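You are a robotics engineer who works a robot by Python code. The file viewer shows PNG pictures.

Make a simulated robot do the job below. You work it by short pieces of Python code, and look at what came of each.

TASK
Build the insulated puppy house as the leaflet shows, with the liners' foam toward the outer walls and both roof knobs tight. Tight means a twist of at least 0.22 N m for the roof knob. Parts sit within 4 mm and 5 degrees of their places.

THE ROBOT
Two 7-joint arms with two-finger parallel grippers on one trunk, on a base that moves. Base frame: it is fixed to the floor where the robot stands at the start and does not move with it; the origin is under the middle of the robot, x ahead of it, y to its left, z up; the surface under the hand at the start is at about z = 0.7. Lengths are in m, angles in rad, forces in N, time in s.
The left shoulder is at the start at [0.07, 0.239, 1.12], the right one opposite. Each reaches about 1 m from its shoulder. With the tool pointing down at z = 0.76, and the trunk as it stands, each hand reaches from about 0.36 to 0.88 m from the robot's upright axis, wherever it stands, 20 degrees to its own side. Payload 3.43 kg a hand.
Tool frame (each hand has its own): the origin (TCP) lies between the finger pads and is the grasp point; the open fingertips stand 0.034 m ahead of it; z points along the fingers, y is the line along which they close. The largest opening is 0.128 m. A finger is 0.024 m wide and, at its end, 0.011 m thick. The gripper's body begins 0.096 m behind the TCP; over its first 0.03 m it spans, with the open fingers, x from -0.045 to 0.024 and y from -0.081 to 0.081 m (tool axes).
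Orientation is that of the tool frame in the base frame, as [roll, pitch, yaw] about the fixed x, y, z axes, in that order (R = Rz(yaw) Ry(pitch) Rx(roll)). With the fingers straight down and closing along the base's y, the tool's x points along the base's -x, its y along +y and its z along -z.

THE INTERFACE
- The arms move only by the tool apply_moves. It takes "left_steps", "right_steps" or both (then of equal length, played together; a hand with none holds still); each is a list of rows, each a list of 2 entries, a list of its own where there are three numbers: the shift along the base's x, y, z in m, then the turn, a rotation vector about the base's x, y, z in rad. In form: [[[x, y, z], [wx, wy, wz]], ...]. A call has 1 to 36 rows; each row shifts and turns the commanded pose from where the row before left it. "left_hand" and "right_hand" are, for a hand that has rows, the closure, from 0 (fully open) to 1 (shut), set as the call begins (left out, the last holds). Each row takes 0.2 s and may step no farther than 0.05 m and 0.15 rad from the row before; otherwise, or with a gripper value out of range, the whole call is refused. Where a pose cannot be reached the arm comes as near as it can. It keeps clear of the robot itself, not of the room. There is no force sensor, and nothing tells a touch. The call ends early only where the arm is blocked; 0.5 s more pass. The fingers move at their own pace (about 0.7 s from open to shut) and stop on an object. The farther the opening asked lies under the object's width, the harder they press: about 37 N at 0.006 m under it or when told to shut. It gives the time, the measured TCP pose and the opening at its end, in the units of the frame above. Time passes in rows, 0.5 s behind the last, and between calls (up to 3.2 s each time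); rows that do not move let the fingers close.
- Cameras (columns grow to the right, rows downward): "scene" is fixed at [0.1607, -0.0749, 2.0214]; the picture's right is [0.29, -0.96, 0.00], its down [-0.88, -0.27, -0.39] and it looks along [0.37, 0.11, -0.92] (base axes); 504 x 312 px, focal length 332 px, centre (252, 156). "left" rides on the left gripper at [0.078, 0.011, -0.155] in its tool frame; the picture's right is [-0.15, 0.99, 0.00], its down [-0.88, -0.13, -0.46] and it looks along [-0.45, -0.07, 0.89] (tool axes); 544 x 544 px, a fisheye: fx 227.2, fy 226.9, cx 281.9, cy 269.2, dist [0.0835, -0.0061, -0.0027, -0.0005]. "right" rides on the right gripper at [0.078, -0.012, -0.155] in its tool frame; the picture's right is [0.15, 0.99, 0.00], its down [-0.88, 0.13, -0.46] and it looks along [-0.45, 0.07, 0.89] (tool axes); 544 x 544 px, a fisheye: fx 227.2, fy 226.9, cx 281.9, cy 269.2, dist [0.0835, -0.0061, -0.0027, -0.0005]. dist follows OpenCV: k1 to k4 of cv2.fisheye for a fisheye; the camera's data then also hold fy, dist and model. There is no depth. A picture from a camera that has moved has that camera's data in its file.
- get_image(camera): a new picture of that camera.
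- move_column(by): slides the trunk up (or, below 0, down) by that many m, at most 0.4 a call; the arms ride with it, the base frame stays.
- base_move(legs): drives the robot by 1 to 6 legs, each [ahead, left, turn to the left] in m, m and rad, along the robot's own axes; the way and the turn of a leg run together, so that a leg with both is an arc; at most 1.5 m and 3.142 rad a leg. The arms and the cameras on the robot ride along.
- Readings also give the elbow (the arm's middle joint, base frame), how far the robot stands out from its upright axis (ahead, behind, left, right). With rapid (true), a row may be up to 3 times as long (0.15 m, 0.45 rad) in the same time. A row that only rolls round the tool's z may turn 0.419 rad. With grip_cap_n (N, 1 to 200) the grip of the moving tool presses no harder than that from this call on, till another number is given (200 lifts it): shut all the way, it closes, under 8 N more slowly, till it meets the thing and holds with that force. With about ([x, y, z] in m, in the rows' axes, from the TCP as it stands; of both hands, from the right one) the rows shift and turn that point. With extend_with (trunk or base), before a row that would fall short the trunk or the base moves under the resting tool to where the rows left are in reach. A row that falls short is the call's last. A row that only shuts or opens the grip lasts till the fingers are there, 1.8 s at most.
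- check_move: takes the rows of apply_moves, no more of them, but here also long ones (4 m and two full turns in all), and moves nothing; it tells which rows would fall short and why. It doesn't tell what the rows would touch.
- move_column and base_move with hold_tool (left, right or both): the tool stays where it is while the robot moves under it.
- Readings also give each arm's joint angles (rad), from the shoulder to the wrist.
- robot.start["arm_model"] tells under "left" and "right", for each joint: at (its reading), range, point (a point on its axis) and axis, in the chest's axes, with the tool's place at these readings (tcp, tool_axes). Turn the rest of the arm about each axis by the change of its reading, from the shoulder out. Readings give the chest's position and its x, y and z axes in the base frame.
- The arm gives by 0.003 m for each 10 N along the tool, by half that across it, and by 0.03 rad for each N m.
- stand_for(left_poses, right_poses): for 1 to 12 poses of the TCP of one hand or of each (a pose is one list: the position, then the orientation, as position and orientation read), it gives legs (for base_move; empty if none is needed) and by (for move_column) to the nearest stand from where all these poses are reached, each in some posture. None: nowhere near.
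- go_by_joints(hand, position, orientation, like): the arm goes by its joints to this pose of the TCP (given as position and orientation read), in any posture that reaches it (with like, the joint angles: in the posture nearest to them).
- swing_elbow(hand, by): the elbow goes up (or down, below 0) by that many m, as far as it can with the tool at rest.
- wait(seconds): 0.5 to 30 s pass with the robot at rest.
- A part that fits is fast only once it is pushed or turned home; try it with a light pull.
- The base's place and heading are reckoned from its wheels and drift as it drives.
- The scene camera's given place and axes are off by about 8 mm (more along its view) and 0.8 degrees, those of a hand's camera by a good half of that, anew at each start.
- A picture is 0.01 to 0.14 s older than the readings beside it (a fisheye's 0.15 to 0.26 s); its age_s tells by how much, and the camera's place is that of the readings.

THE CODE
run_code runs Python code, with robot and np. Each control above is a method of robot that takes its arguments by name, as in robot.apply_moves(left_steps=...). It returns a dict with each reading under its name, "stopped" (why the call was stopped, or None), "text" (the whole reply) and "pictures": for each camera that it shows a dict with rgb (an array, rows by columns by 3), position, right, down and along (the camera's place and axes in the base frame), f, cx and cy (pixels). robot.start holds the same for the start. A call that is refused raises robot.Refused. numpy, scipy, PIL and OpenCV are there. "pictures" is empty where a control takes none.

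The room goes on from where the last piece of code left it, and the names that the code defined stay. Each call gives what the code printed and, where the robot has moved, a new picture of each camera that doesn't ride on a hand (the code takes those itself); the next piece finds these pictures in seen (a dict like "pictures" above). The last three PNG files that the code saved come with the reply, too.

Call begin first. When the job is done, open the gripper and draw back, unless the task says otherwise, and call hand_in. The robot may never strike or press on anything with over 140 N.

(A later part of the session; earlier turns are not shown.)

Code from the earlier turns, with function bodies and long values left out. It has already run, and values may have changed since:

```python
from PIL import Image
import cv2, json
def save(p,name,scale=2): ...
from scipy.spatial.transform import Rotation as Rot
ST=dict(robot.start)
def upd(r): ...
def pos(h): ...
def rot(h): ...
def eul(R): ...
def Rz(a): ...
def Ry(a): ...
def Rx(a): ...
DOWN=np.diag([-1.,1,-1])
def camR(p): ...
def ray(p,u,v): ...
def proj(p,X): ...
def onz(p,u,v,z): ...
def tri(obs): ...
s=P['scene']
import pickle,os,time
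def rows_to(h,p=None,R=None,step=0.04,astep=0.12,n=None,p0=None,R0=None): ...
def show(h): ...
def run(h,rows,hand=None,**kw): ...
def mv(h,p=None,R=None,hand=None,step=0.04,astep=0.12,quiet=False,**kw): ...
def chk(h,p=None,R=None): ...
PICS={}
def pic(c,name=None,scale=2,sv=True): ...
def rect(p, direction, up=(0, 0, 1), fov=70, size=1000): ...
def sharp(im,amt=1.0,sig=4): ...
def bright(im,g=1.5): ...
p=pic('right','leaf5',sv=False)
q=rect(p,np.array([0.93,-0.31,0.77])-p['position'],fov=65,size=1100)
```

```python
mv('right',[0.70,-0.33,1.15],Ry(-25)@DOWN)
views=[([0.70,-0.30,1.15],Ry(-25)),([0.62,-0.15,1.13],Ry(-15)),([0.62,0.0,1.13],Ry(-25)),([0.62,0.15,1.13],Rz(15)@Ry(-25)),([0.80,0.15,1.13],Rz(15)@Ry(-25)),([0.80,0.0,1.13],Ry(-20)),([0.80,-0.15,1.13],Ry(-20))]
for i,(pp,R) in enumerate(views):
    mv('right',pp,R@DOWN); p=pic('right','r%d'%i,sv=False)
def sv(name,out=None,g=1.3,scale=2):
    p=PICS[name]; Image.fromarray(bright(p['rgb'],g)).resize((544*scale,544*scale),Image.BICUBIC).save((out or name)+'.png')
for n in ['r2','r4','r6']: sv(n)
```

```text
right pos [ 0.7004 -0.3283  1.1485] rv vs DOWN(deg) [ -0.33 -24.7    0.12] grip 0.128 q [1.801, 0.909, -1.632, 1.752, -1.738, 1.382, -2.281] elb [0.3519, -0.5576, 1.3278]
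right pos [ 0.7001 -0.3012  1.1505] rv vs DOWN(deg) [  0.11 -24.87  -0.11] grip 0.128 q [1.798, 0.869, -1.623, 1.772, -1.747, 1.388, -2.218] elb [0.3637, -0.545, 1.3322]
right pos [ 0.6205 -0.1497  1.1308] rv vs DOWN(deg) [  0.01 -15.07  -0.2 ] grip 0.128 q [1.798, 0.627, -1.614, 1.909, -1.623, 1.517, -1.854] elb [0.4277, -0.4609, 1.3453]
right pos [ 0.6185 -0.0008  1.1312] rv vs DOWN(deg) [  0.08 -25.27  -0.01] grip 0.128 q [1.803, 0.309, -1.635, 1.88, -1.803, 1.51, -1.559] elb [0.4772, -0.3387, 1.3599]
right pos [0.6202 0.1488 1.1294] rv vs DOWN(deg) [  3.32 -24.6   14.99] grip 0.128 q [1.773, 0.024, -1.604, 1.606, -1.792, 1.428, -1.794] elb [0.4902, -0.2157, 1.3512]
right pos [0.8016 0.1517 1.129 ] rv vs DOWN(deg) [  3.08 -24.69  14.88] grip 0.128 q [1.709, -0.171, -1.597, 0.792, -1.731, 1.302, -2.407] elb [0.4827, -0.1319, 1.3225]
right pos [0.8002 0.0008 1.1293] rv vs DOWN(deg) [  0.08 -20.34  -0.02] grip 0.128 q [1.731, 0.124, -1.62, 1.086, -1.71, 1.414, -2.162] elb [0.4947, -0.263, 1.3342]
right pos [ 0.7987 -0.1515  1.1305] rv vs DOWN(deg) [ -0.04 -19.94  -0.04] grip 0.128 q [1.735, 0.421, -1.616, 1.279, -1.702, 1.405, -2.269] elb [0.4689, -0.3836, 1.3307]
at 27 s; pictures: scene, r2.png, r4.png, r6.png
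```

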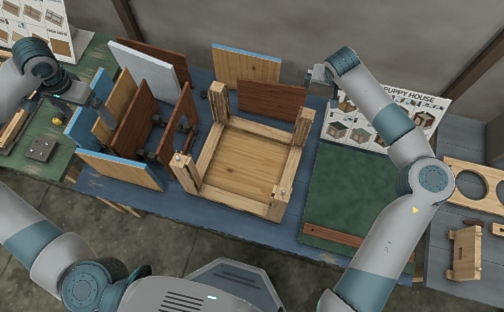

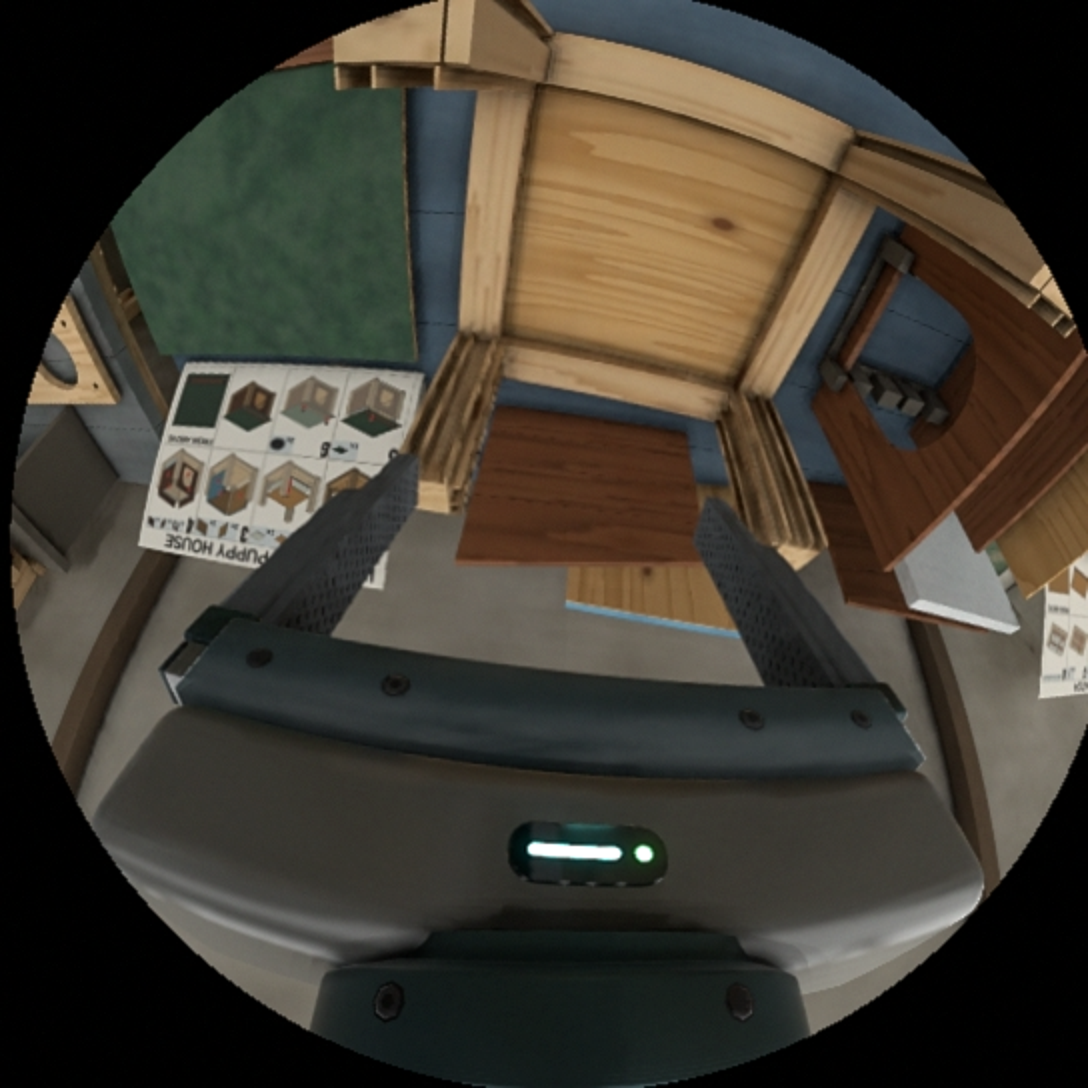

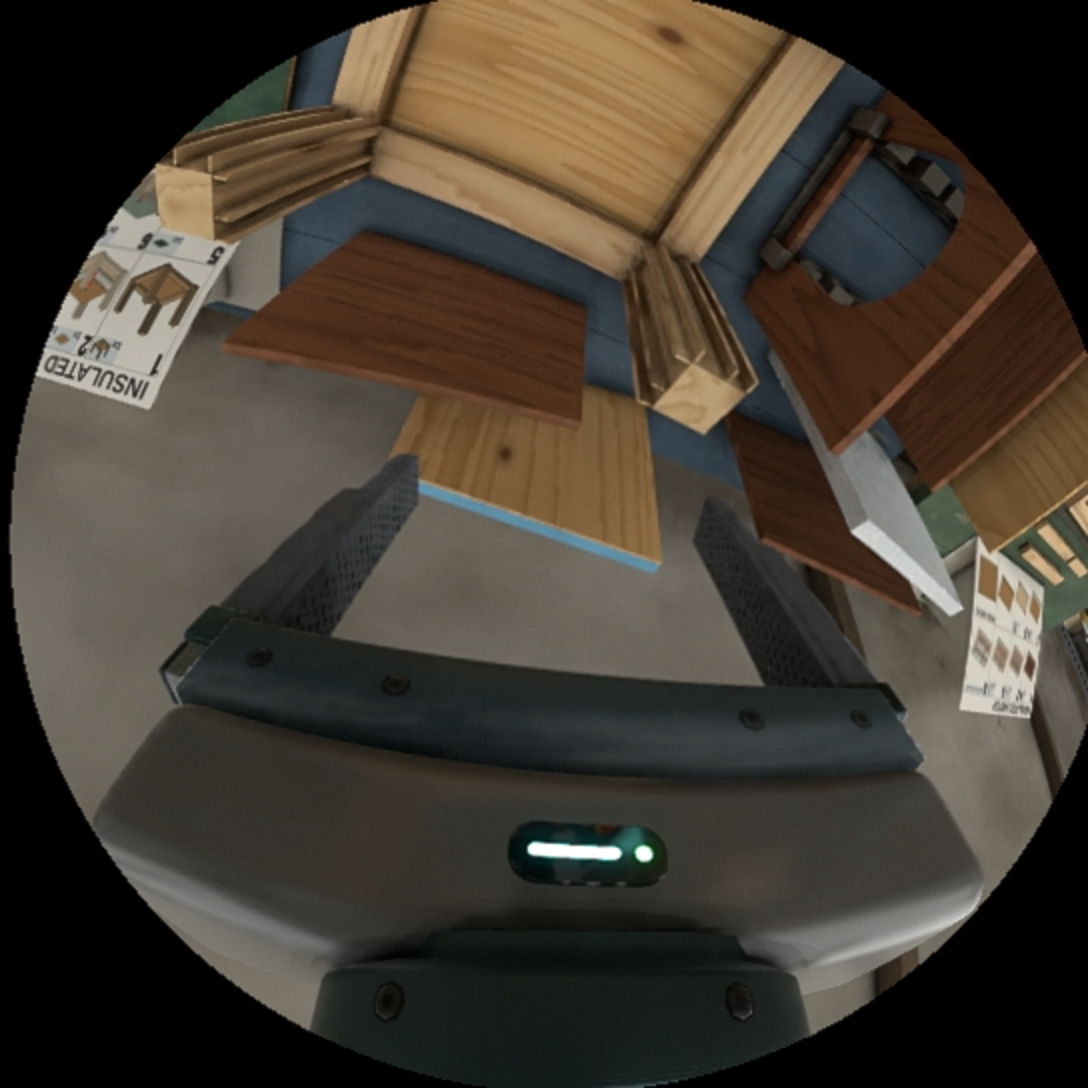

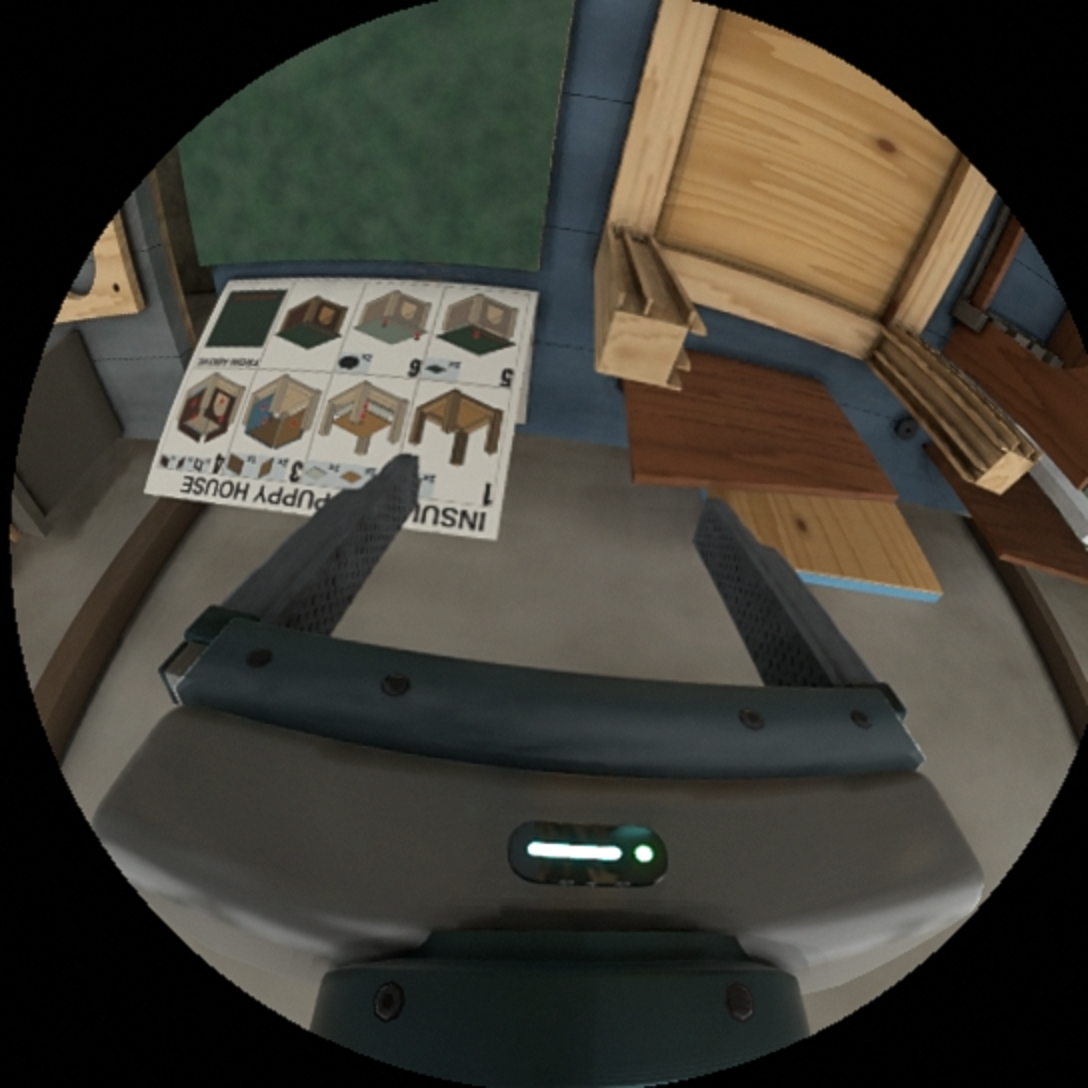

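```python
CMD={h:[pos(h),rot(h)] for h in('left','right')}
LOG=[]
def resid(h):
    return pos(h)-CMD[h][0], np.degrees(Rot.from_matrix(rot(h)@CMD[h][1].T).as_rotvec())
def show(h):
    e,w=resid(h)
    print(h,'pos',pos(h),'err mm',(e*1000).round(1),'deg',w.round(2),'grip',ST[h+'_grip_width'],'q',np.round(ST[h+'_joint angles'],2).tolist())
def resync(h): CMD[h]=[pos(h),rot(h)]
def advance(h,rows,about=None):
    p,R=CMD[h]
    if about is not None: a=R.T@np.array(about)
    for d,w in rows:
        Rn=Rot.from_rotvec(w).as_matrix()@R
        if about is not None: p=p+R@a+np.array(d)-Rn@a
        else: p=p+np.array(d)
        R=Rn
    CMD[h]=[p,R]
def run(h,rows,hand=None,**kw):
    r=None
    for i in range(0,len(rows),36):
        a={h+'_steps':rows[i:i+36]}
        if hand is not None: a[h+'_hand']=hand
        r=upd(robot.apply_moves(**a,**kw))
        advance(h,rows[i:i+36])
        LOG.append((h,ST['time'],CMD[h][0].copy(),*resid(h)))
        extra=[l for l in r['text'].split('\n') if not any(l.startswith(k) for k in ('time','left_','right_','trunk travel','robot x','stands out','chest'))]
        if extra: print('NOTE',extra)
        if r['stopped']:
            print('STOPPED',r['stopped']); show(h); resync(h); break
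    return r
def crows(h,p=None,R=None,step=0.04,astep=0.12,n=None):
    return rows_to(h,p,R,step,astep,n,p0=CMD[h][0],R0=CMD[h][1])
def mv(h,p=None,R=None,hand=None,step=0.04,astep=0.12,quiet=False,n=None,hold=0,**kw):
    r=run(h,crows(h,p,R,step,astep,n)+[[[0,0,0],[0,0,0]]]*hold,hand,**kw)
    if not quiet: show(h)
    return r
def chk(h,p=None,R=None):
    r=robot.check_move(**{h+'_steps':crows(h,p,R)[:36] if len(crows(h,p,R))<=36 else crows(h,p,R,n=36)}); print(r['text']); return r
_pic=pic
def pic(c,name=None,scale=2,sv=False):
    p=_pic(c,name,scale,sv)
    if c!='scene': p['cmd']=[CMD[c][0].copy(),CMD[c][1].copy()]; p['hand']=c
    return p
views=[([0.75,-0.05,1.12],Rz(45)),([0.68,0.05,1.12],Rz(90)),([0.55,0.0,1.14],Rz(80)@Ry(-15)),([0.52,0.05,1.15],Rz(30)@Ry(10)),([0.52,0.05,1.15],Rz(0)@Ry(10)),([0.6,0.05,1.15],Rz(-40)),([0.65,0.05,1.15],Rz(-85))]
for i,(pp,R) in enumerate(views):
    r=mv('right',pp,R@DOWN,hold=2); p=pic('right','r%d'%(i+7))
    if r['stopped']: break
for n in ['r8','r9','r11']: sv(n)
```

```text
NOTE ['right hand out of reach, approached as far as the arm can: row 8 (row 8: joint 7 at its end (1 is at the shoulder); short by 0.015 m and 0.105 rad)', "right joints allow a turn about the tool's z of: [5.934, 0.0]"]
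right pos [ 0.7576 -0.0636  1.1207] err mm [  7.6 -13.6   0.7] deg [ 0.99 -2.51 -5.74] grip 0.128 q [1.65, 0.2, -1.45, 1.03, -1.6, 1.69, -3.0]
NOTE ['right hand out of reach, approached as far as the arm can: row 1 (row 1: joint 7 at its end (1 is at the shoulder); short by 0.017 m and 0.105 rad)', "right joints allow a turn about the tool's z of: [5.934, 0.0]"]
right pos [ 0.7562 -0.062   1.1217] err mm [  76.2 -112.     1.7] deg [  1.93  -2.   -50.73] grip 0.128 q [1.65, 0.2, -1.45, 1.03, -1.6, 1.69, -2.99]
NOTE ["right joints allow a turn about the tool's z of: [5.585, -0.349]"]
right pos [ 0.6259 -0.1109  1.1411] err mm [  75.9 -110.9    1.1] deg [  3.8   10.72 -49.32] grip 0.128 q [1.58, 0.61, -1.3, 1.76, -1.49, 1.56, -2.49]
NOTE ["right joints allow a turn about the tool's z of: [5.061, -1.396]"]
right pos [ 0.5965 -0.0628  1.1512] err mm [  76.5 -112.8    1.2] deg [ -8.29  -7.27 -49.6 ] grip 0.128 q [1.8, 0.32, -1.59, 1.55, -1.29, 1.78, -1.54]
NOTE ["right joints allow a turn about the tool's z of: [4.538, -1.92]"]
right pos [ 0.5961 -0.0623  1.1517] err mm [  76.1 -112.3    1.7] deg [-11.02  -1.95 -49.29] grip 0.128 q [1.82, 0.34, -1.62, 1.53, -1.21, 1.72, -1.06]
NOTE ["right joints allow a turn about the tool's z of: [3.84, -2.443]"]
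right pos [ 0.6764 -0.0625  1.1523] err mm [  76.4 -112.5    2.3] deg [ -2.64  -0.07 -50.57] grip 0.128 q [1.84, 0.28, -1.7, 1.33, -1.31, 1.63, -0.53]
NOTE ["right joints allow a turn about the tool's z of: [3.142, -2.967]"]
right pos [ 0.7239 -0.0635  1.1506] err mm [  73.9 -113.5    0.6] deg [ -2.37   1.6  -50.37] grip 0.128 q [1.85, 0.19, -1.77, 1.06, -1.25, 1.62, 0.06]
at 40 s; pictures: scene, r8.png, r9.png, r11.png
```

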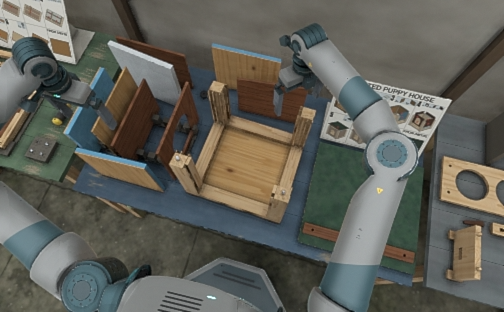

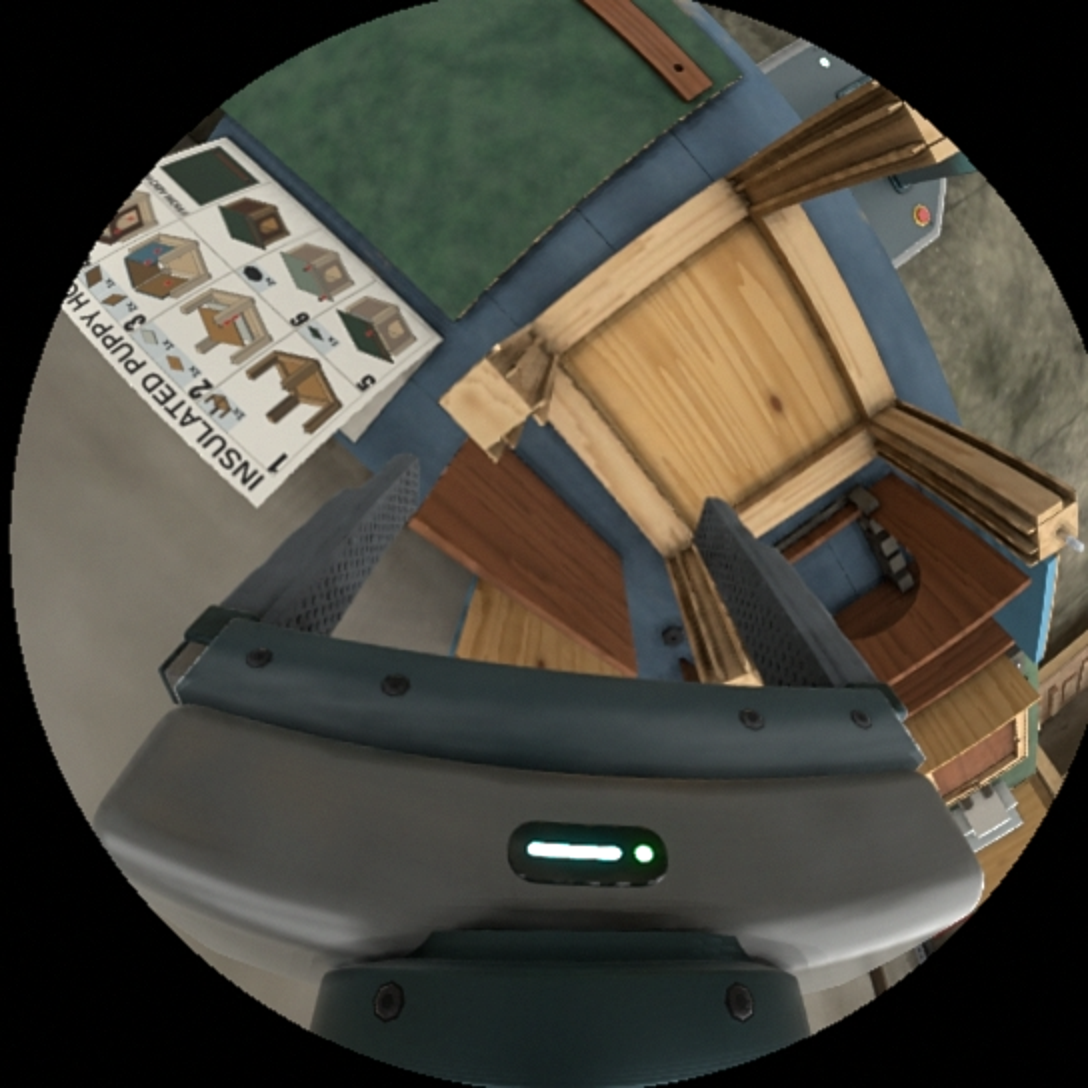

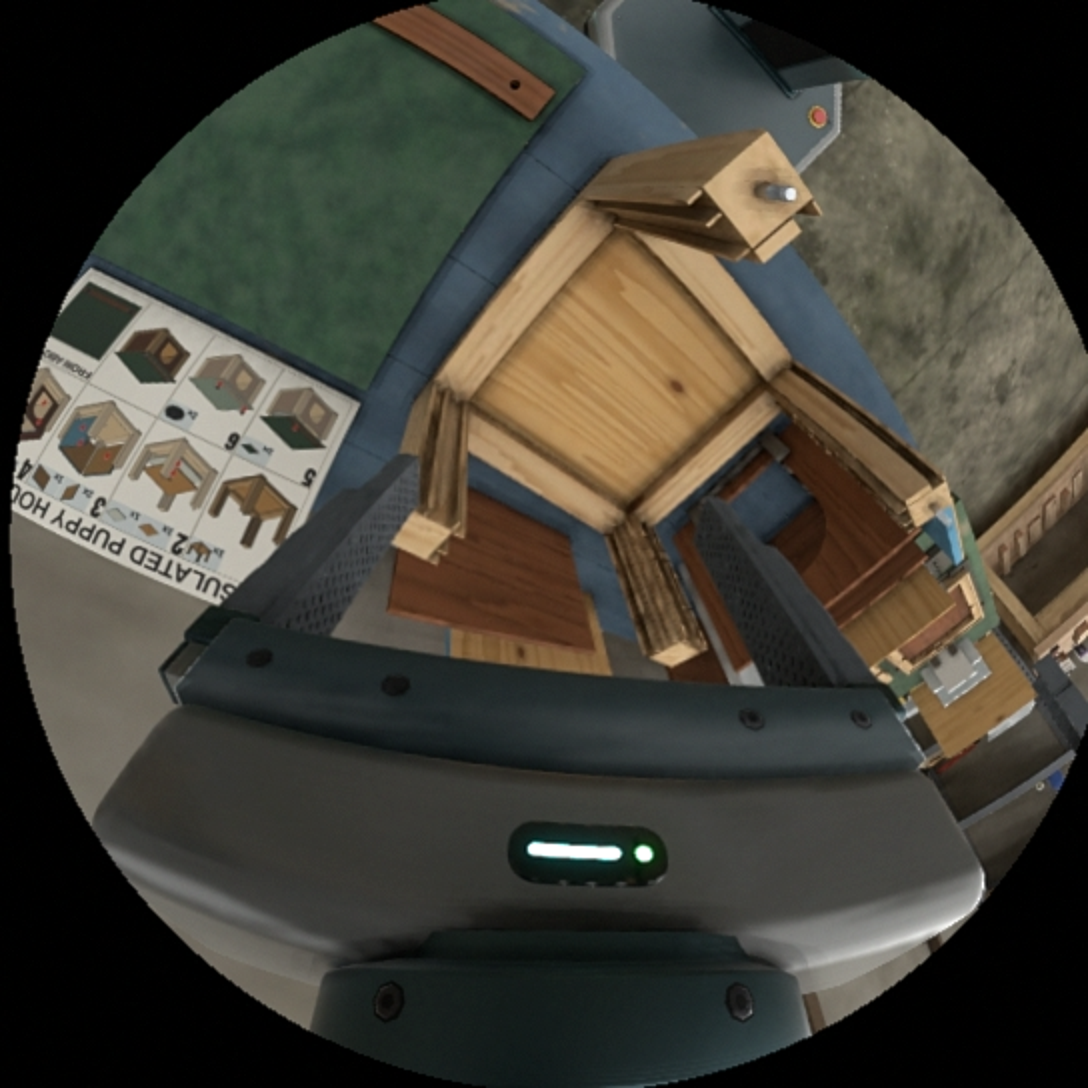

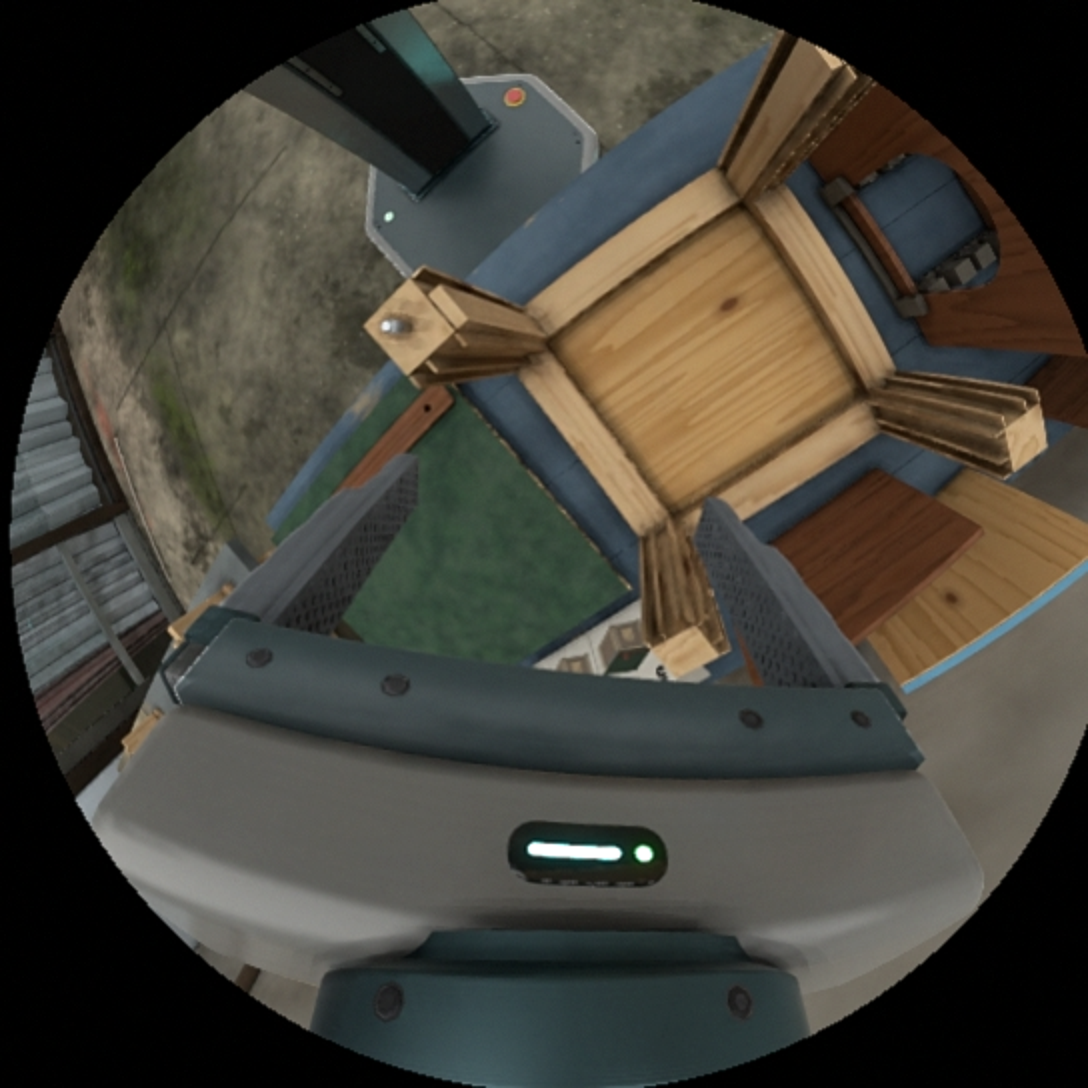

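```python
class Halt(Exception): pass
def check_reply(r,hs,soft=False):
    extra=[l for l in r['text'].split('\n') if not any(l.startswith(k) for k in ('time','left_','right_','trunk travel','robot x','stands out','chest')) and 'joints allow a turn' not in l]
    if extra: print('NOTE',extra)
    bad=bool(r['stopped']) or 'out of reach' in r['text'] or 'short by' in r['text'] or 'blocked' in r['text']
    if bad:
        print('STOPPED',r['stopped'])
        for h in hs: show(h); resync(h)
        if not soft: raise Halt('move fell short')
    return bad
def run(h,rows,hand=None,soft=False,**kw):
    r=None
    for i in range(0,len(rows),36):
        a={h+'_steps':rows[i:i+36]}
        if hand is not None: a[h+'_hand']=hand
        r=upd(robot.apply_moves(**a,**kw))
        advance(h,rows[i:i+36],kw.get('about'))
        LOG.append((h,ST['time'],CMD[h][0].copy(),*resid(h)))
        r['bad']=check_reply(r,[h],soft)
        if r['bad']: break
    return r
resync('right')
for n in ['r%d'%i for i in range(7,14)]: PICS[n].pop('cmd',None)
views=[([0.66,0.05,1.13],Rz(-179)),([0.55,0.10,1.14],Rz(-179)@Ry(-10)),([0.6,0.0,1.13],Rz(-225)),([0.65,0.0,1.13],Rz(-265)),([0.65,0.0,1.13],Rz(-179)),([0.65,0.12,1.13],Rz(-90)),([0.6,-0.05,1.13],Rz(-90)),([0.55,-0.2,1.15],Rz(0))]
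for i,(pp,R) in enumerate(views):
    r=mv('right',pp,R@DOWN,hold=2); p=pic('right','r%d'%(i+14))
for n in ['r14','r17','r19']: sv(n)
```

```text
right pos [0.6608 0.0506 1.1309] err mm [0.8 0.6 0.9] deg [-0.03 -0.06 -0.14] grip 0.128 q [1.89, 0.08, -1.81, 1.25, -1.21, 1.47, 1.1]
right pos [0.552  0.1007 1.1409] err mm [2.  0.7 0.9] deg [ 0.09 -0.03 -0.16] grip 0.128 q [1.91, 0.03, -1.76, 1.41, -1.04, 1.5, 1.3]
right pos [0.6015 0.0003 1.1321] err mm [1.5 0.3 2.1] deg [-0.15 -0.02 -0.32] grip 0.128 q [2.03, 0.22, -1.95, 1.59, -1.12, 1.31, 2.02]
right pos [0.6521 0.0006 1.1316] err mm [2.1 0.6 1.6] deg [-0.28 -0.12 -0.26] grip 0.128 q [2.04, 0.14, -2.05, 1.39, -1.03, 1.3, 2.54]
right pos [0.6519 0.0007 1.1316] err mm [1.9 0.7 1.6] deg [-0.03 -0.12  0.09] grip 0.128 q [1.92, 0.19, -1.85, 1.39, -1.2, 1.43, 1.11]
right pos [0.6502 0.1208 1.1306] err mm [0.2 0.8 0.6] deg [-0.06  0.03  0.01] grip 0.128 q [1.81, -0.06, -1.68, 1.11, -1.3, 1.57, -0.4]
right pos [ 0.6013 -0.0489  1.1318] err mm [1.3 1.1 1.8] deg [-0.06  0.03 -0.1 ] grip 0.128 q [1.85, 0.37, -1.69, 1.66, -1.32, 1.53, -0.3]
right pos [ 0.5514 -0.2003  1.153 ] err mm [ 1.4 -0.3  3. ] deg [-0.03  0.23  0.21] grip 0.128 q [1.83, 0.73, -1.57, 1.93, -1.33, 1.66, -1.94]
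at 59 s; pictures: scene, r14.png, r17.png, r19.png
```

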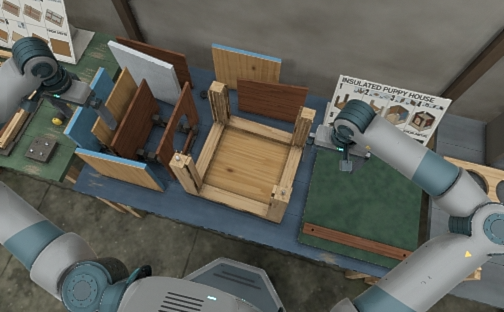

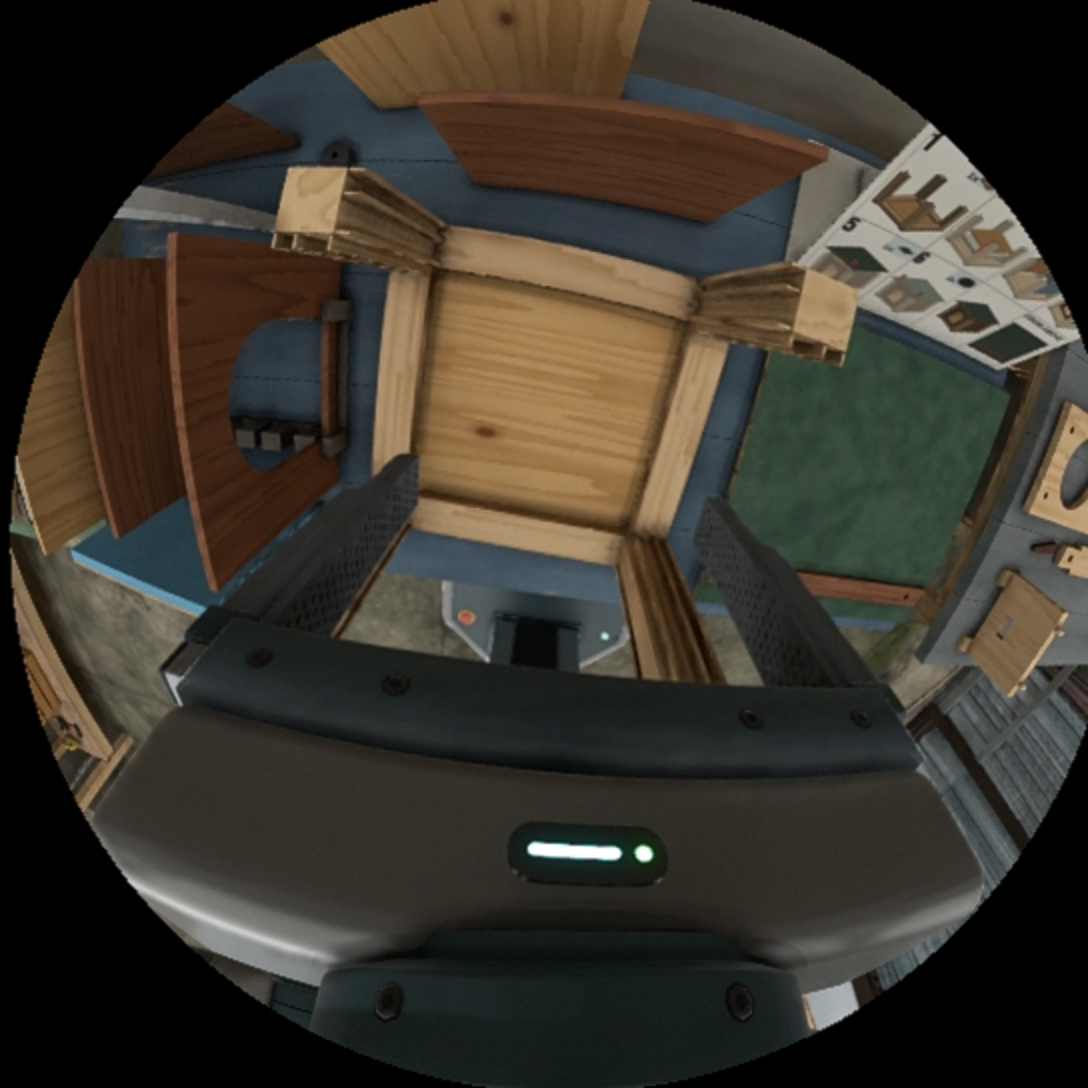

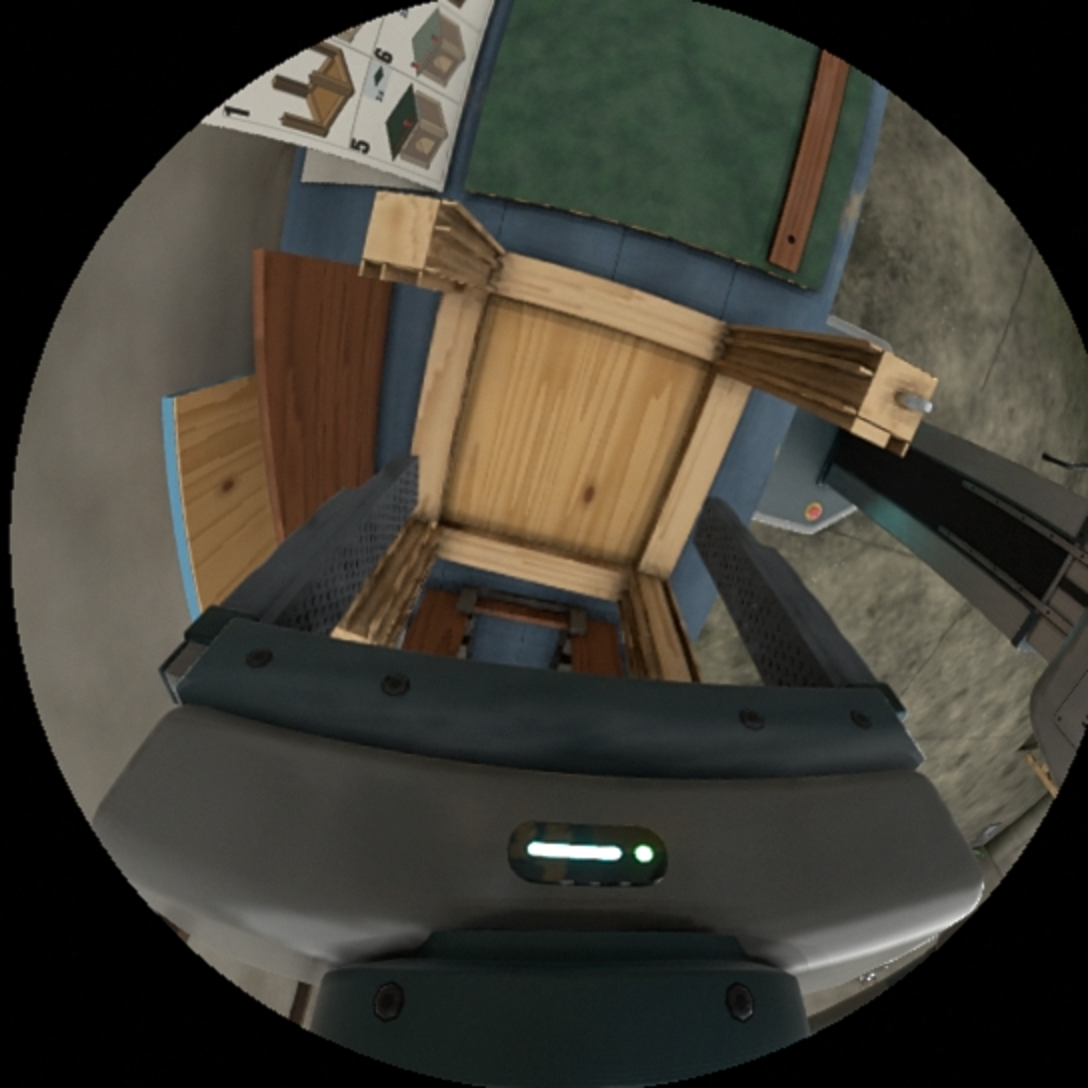

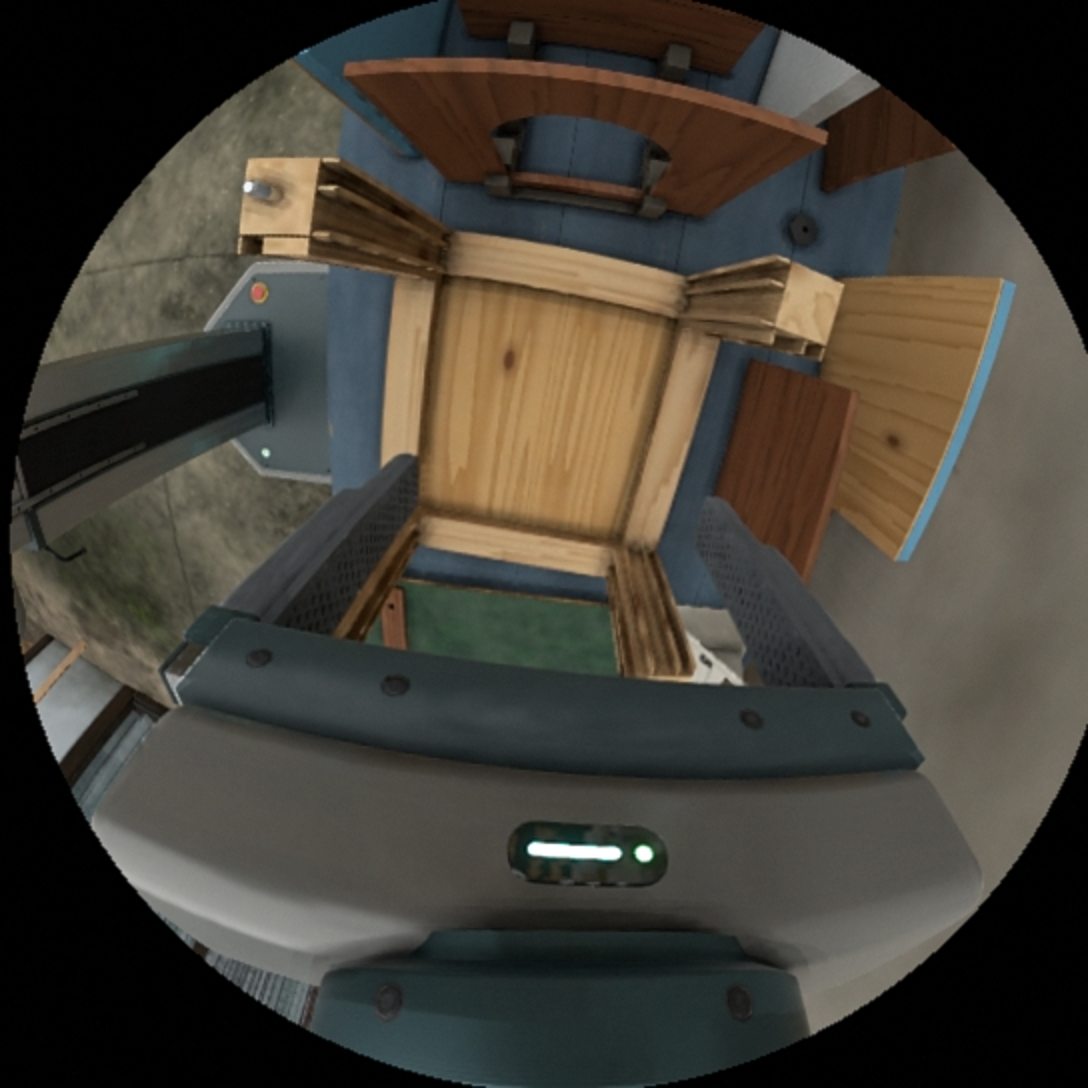

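```python
mv('right',[0.5,-0.35,1.16],DOWN)
resync('left')
views=[([0.5,0.55,1.15],Rz(0)),([0.62,0.52,1.14],Rz(0)@Ry(-10)),([0.80,0.52,1.14],Rz(0)@Ry(-10)),([0.75,0.35,1.14],Rz(-45)),([0.7,0.25,1.14],Rz(-90)),([0.6,0.5,1.14],Rz(-90)),([0.6,0.62,1.14],Rz(-135)),([0.62,0.5,1.14],Rz(-179)),([0.55,0.2,1.14],Rz(-179)),([0.65,0.15,1.14],Rz(-90)),([0.65,0.12,1.14],Rz(0)),([0.65,0.2,1.14],Rz(60)),([0.65,0.45,1.14],Rz(90)),([0.6,0.7,1.14],Rz(90))]
for i,(pp,R) in enumerate(views):
    r=mv('left',pp,R@DOWN,hold=2); p=pic('left','l%d'%(i))
for n in ['l2','l7','l12']: sv(n)
```

```text
right pos [ 0.501  -0.3509  1.1614] err mm [ 1.  -0.9  1.4] deg [-0.03  0.23  0.09] grip 0.128 q [1.84, 1.1, -1.53, 2.04, -1.33, 1.76, -2.17]
left pos [0.4974 0.5478 1.1515] err mm [-2.6 -2.2  1.5] deg [-0.03  0.06 -0.03] grip 0.128 q [1.64, 1.36, -1.32, 1.77, 1.65, -1.88, 0.43]
left pos [0.6161 0.5182 1.1409] err mm [-3.9 -1.8  0.9] deg [ 0.15 -0.08 -0.07] grip 0.128 q [1.63, 1.18, -1.36, 1.6, 1.53, -1.68, 0.42]
left pos [0.7989 0.518  1.1417] err mm [-1.1 -2.   1.7] deg [ 0.26 -0.08 -0.05] grip 0.128 q [1.67, 0.67, -1.37, 0.68, 1.41, -1.61, -0.01]
left pos [0.7486 0.3478 1.1427] err mm [-1.4 -2.2  2.7] deg [ 0.1  -0.19 -0.18] grip 0.128 q [1.66, 0.63, -1.4, 1.09, 1.53, -1.79, -0.32]
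left pos [0.6992 0.2471 1.1418] err mm [-0.8 -2.9  1.8] deg [-0.29  0.03 -0.1 ] grip 0.128 q [1.64, 0.61, -1.38, 1.39, 1.58, -1.8, -0.79]
left pos [0.599  0.4982 1.1428] err mm [-1.  -1.8  2.8] deg [-0.29  0.03 -0.1 ] grip 0.128 q [1.61, 1.11, -1.32, 1.55, 1.58, -1.85, -1.13]
left pos [0.5994 0.6183 1.1411] err mm [-0.6 -1.7  1.1] deg [-0.43  0.22  0.15] grip 0.128 q [1.6, 1.16, -1.3, 1.27, 1.5, -1.85, -2.25]
left pos [0.6185 0.498  1.1419] err mm [-1.5 -2.   1.9] deg [-0.04  0.29  0.15] grip 0.128 q [1.57, 1.06, -1.27, 1.48, 1.54, -1.86, -2.71]
left pos [0.5514 0.1974 1.1423] err mm [ 1.4 -2.6  2.3] deg [-0.04  0.29  0.2 ] grip 0.128 q [1.68, 0.72, -1.4, 1.94, 1.74, -1.76, -1.88]
left pos [0.6497 0.1475 1.1416] err mm [-0.3 -2.5  1.6] deg [-0.29  0.26 -0.1 ] grip 0.128 q [1.72, 0.52, -1.51, 1.56, 1.7, -1.71, -0.52]
left pos [0.649  0.1194 1.1427] err mm [-1.  -0.6  2.7] deg [ 0.21 -0.4   0.03] grip 0.128 q [1.77, 0.46, -1.58, 1.55, 1.74, -1.65, 1.09]
left pos [0.6493 0.1982 1.1424] err mm [-0.7 -1.8  2.4] deg [0.43 0.06 0.14] grip 0.128 q [1.8, 0.61, -1.64, 1.59, 1.76, -1.64, 2.03]
left pos [0.6503 0.4479 1.1405] err mm [ 0.3 -2.1  0.5] deg [ 0.11  0.26 -0.07] grip 0.128 q [1.85, 0.96, -1.71, 1.44, 1.72, -1.68, 2.05]
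left pos [0.5986 0.6991 1.1406] err mm [-1.4 -0.9  0.6] deg [ 0.11  0.09 -0.07] grip 0.128 q [1.84, 1.14, -1.69, 1.0, 1.6, -1.73, 1.42]
at 95 s; pictures: scene, l2.png, l7.png, l12.png
```

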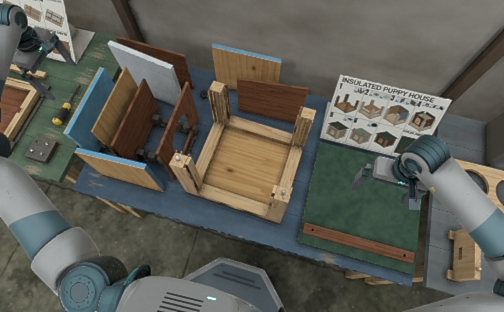

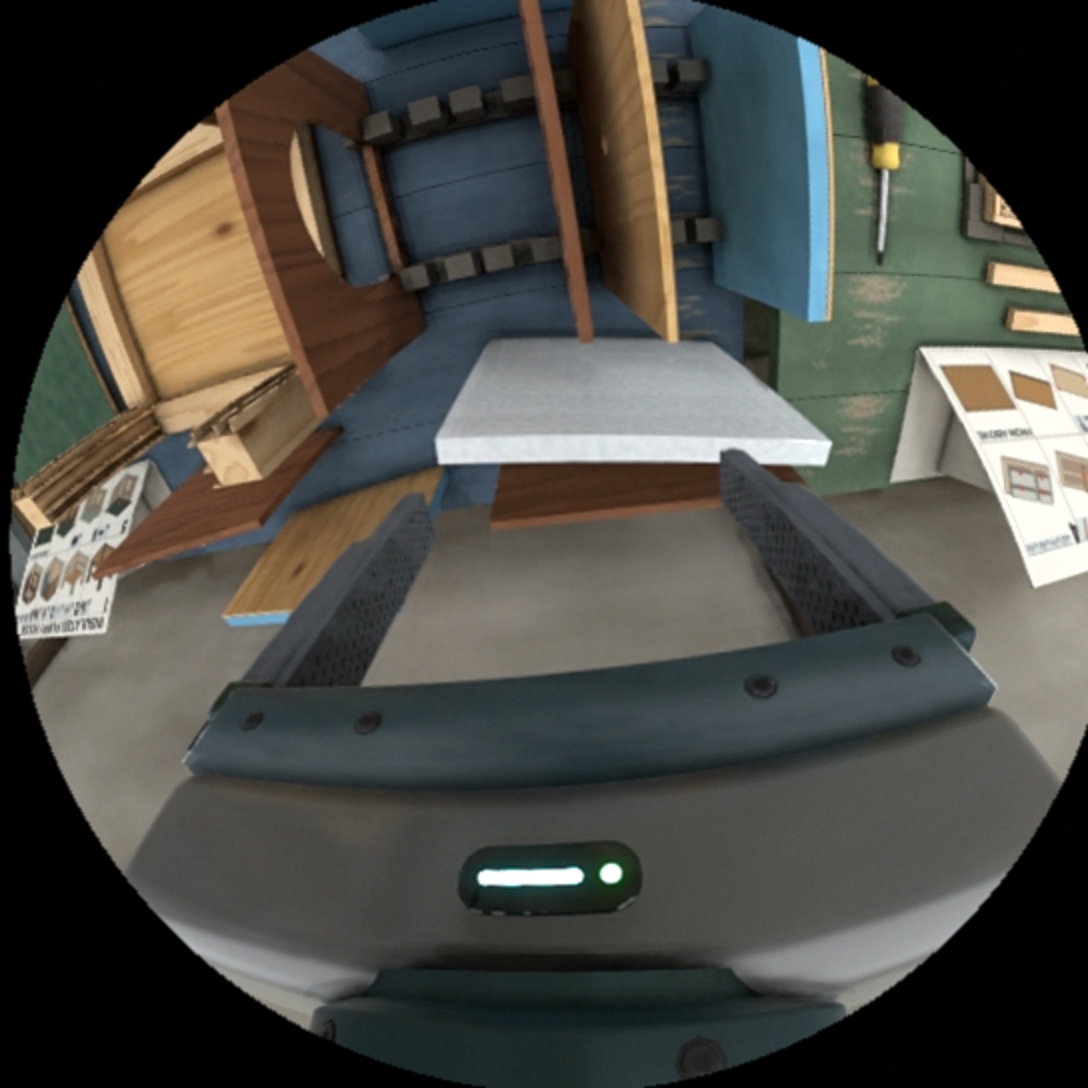

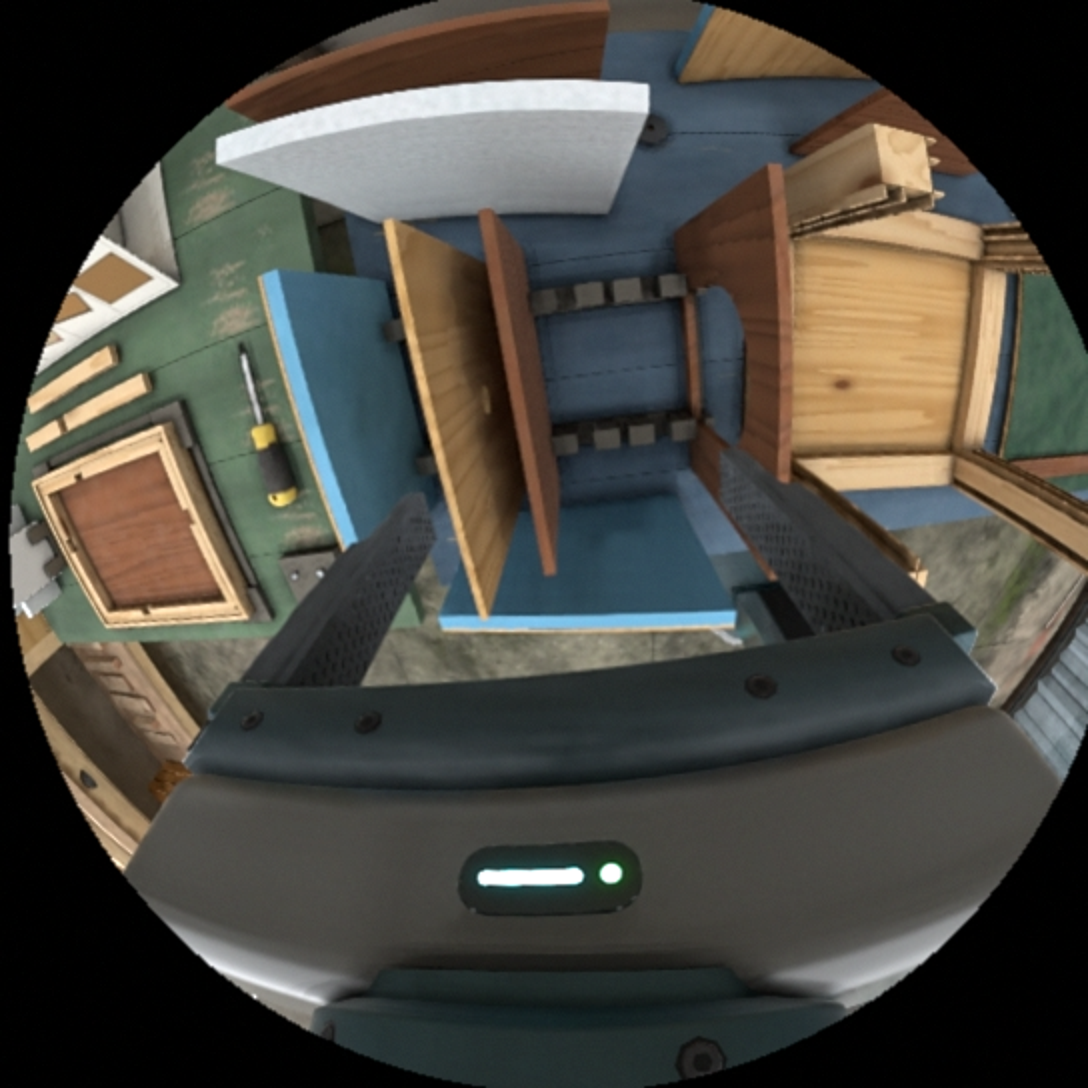

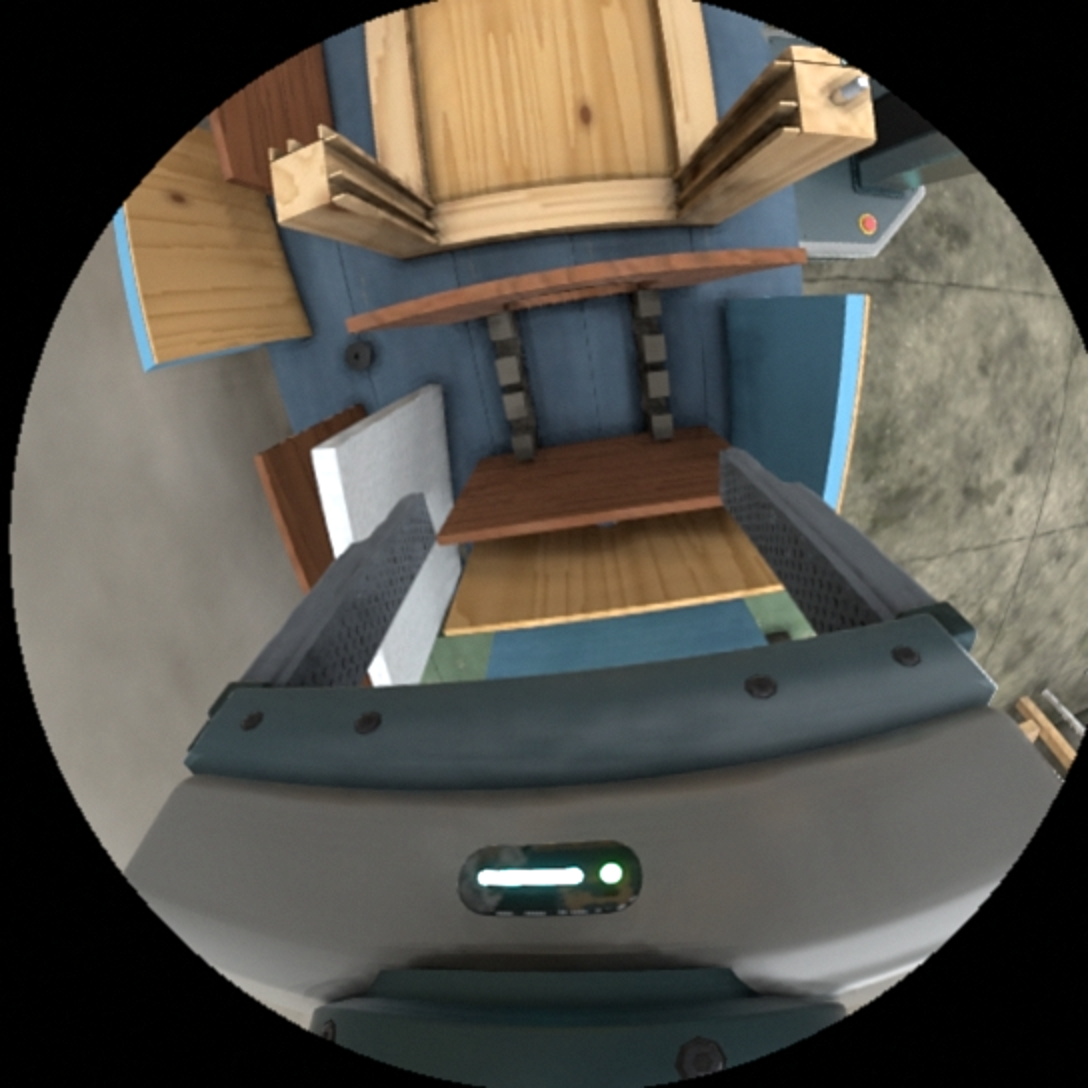

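```python
from scipy.optimize import least_squares
from scipy.sparse import lil_matrix
import itertools
def rays(p,uv):
    uv=np.asarray(uv,float)
    x=(uv[...,0]-p['cx'])/p['f']; y=(uv[...,1]-p['cy'])/p.get('fy',p['f'])
    if p.get('model')=='fisheye':
        td=np.hypot(x,y); k=p['dist']; t=td.copy()
        for i in range(12):
            f=t*(1+k[0]*t**2+k[1]*t**4+k[2]*t**6+k[3]*t**8)-td
            df=1+3*k[0]*t**2+5*k[1]*t**4+7*k[2]*t**6+9*k[3]*t**8
            t=t-f/df
        s=np.sin(t)/np.maximum(td,1e-9)
        d=np.stack([s*x,s*y,np.cos(t)],-1)
    else:
        d=np.stack([x,y,np.ones_like(x)],-1); d/=np.linalg.norm(d,axis=-1,keepdims=True)
    return d@camR(p).T
MASK={}
for h,poly in [('right',[(0,430),(80,345),(85,305),(110,295),(165,238),(200,222),(215,225),(215,260),(175,315),(375,335),(342,270),(352,242),(390,268),(440,335),(470,380),(544,450),(544,544),(0,544)]),('left',[(0,470),(88,375),(108,338),(175,265),(205,240),(222,255),(222,275),(188,335),(395,312),(354,250),(356,218),(410,238),(460,295),(495,305),(505,350),(544,390),(544,544),(0,544)])]:
    m=np.zeros((544,544),np.uint8); cv2.circle(m,(282,269),270,255,-1); cv2.fillPoly(m,[np.array(poly)],0); MASK[h]=cv2.erode(m,np.ones((5,5),np.uint8))
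names=['r%d'%i for i in range(22)]+['leaf1','leaf5']+['l%d'%i for i in range(14)]
for n in names: PICS[n]['hand']='left' if (n[0]=='l' and n[1]!='e') else 'right'
sift=cv2.SIFT_create(nfeatures=2500,contrastThreshold=0.015)
def feats(p):
    g=cv2.cvtColor(p['rgb'],cv2.COLOR_RGB2GRAY); g=cv2.createCLAHE(2.0,(6,6)).apply(g)
    k,d=sift.detectAndCompute(g,MASK[p['hand']])
    uv=np.array([a.pt for a in k])-0.25; d=np.sqrt(d/np.maximum(d.sum(1,keepdims=True),1e-9))
    return uv,d.astype(np.float32)
t0=time.time()
F={n:feats(PICS[n]) for n in names}
print([len(F[n][0]) for n in names],time.time()-t0)
def match(a,b,tol=0.02):
    pa,pb=PICS[a],PICS[b]; ua,da=F[a]; ub,db=F[b]
    t=pb['position']-pa['position']
    if np.linalg.norm(t)<0.03: return []
    ra,rb=rays(pa,ua),rays(pb,ub)
    n=np.cross(t,ra); n/=np.linalg.norm(n,axis=1,keepdims=True)
    D=2-2*da@db.T
    j=D.argmin(1); srt=np.partition(D,1,axis=1); i=np.arange(len(ua))
    ok=(srt[:,0]<0.72*srt[:,1])&(D.argmin(0)[j]==i)&(np.abs((n*rb[j]).sum(1))<tol)
    return list(zip(i[ok],j[ok]))
M={}
for a,b in itertools.combinations(names,2):
    m=match(a,b)
    if len(m)>=6: M[a,b]=m
print(len(M),sum(len(m) for m in M.values()),time.time()-t0)
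# nominal hand-eye
for h,n in(('right','r3'),('left','l3'),('right','r15'),('left','l8')):
    p=PICS[n]; print(h,p['R'].T@(p['position']-p['tcp']),(p['R'].T@camR(p)).round(4).tolist())
```

```text
[1455, 1557, 1535, 1607, 1530, 1417, 1343, 1747, 1811, 1863, 1840, 1893, 1537, 1843, 1762, 1814, 1800, 1782, 1842, 1608, 1654, 1856, 1264, 1200, 1806, 1643, 1278, 1499, 1555, 1769, 1768, 1427, 1738, 1705, 1715, 1730, 1577, 1733] 9.558409929275513
641 64338 47.091822147369385
right [ 0.0773 -0.0114 -0.1545] [[0.1468, -0.8802, -0.4511], [0.9891, 0.1315, 0.0654], [0.0017, -0.4559, 0.8901]]
left [ 0.076   0.0103 -0.1539] [[-0.1438, -0.8797, -0.4531], [0.9896, -0.1283, -0.0651], [-0.0008, -0.4578, 0.889]]
right [ 0.0784 -0.0129 -0.156 ] [[0.1458, -0.8816, -0.449], [0.9894, 0.13, 0.0659], [0.0003, -0.4538, 0.8911]]
left [ 0.0765  0.0145 -0.1549] [[-0.1441, -0.8807, -0.4513], [0.9896, -0.1287, -0.0649], [-0.0009, -0.456, 0.89]]
at 95 s; pictures: none, as the robot has not moved
```

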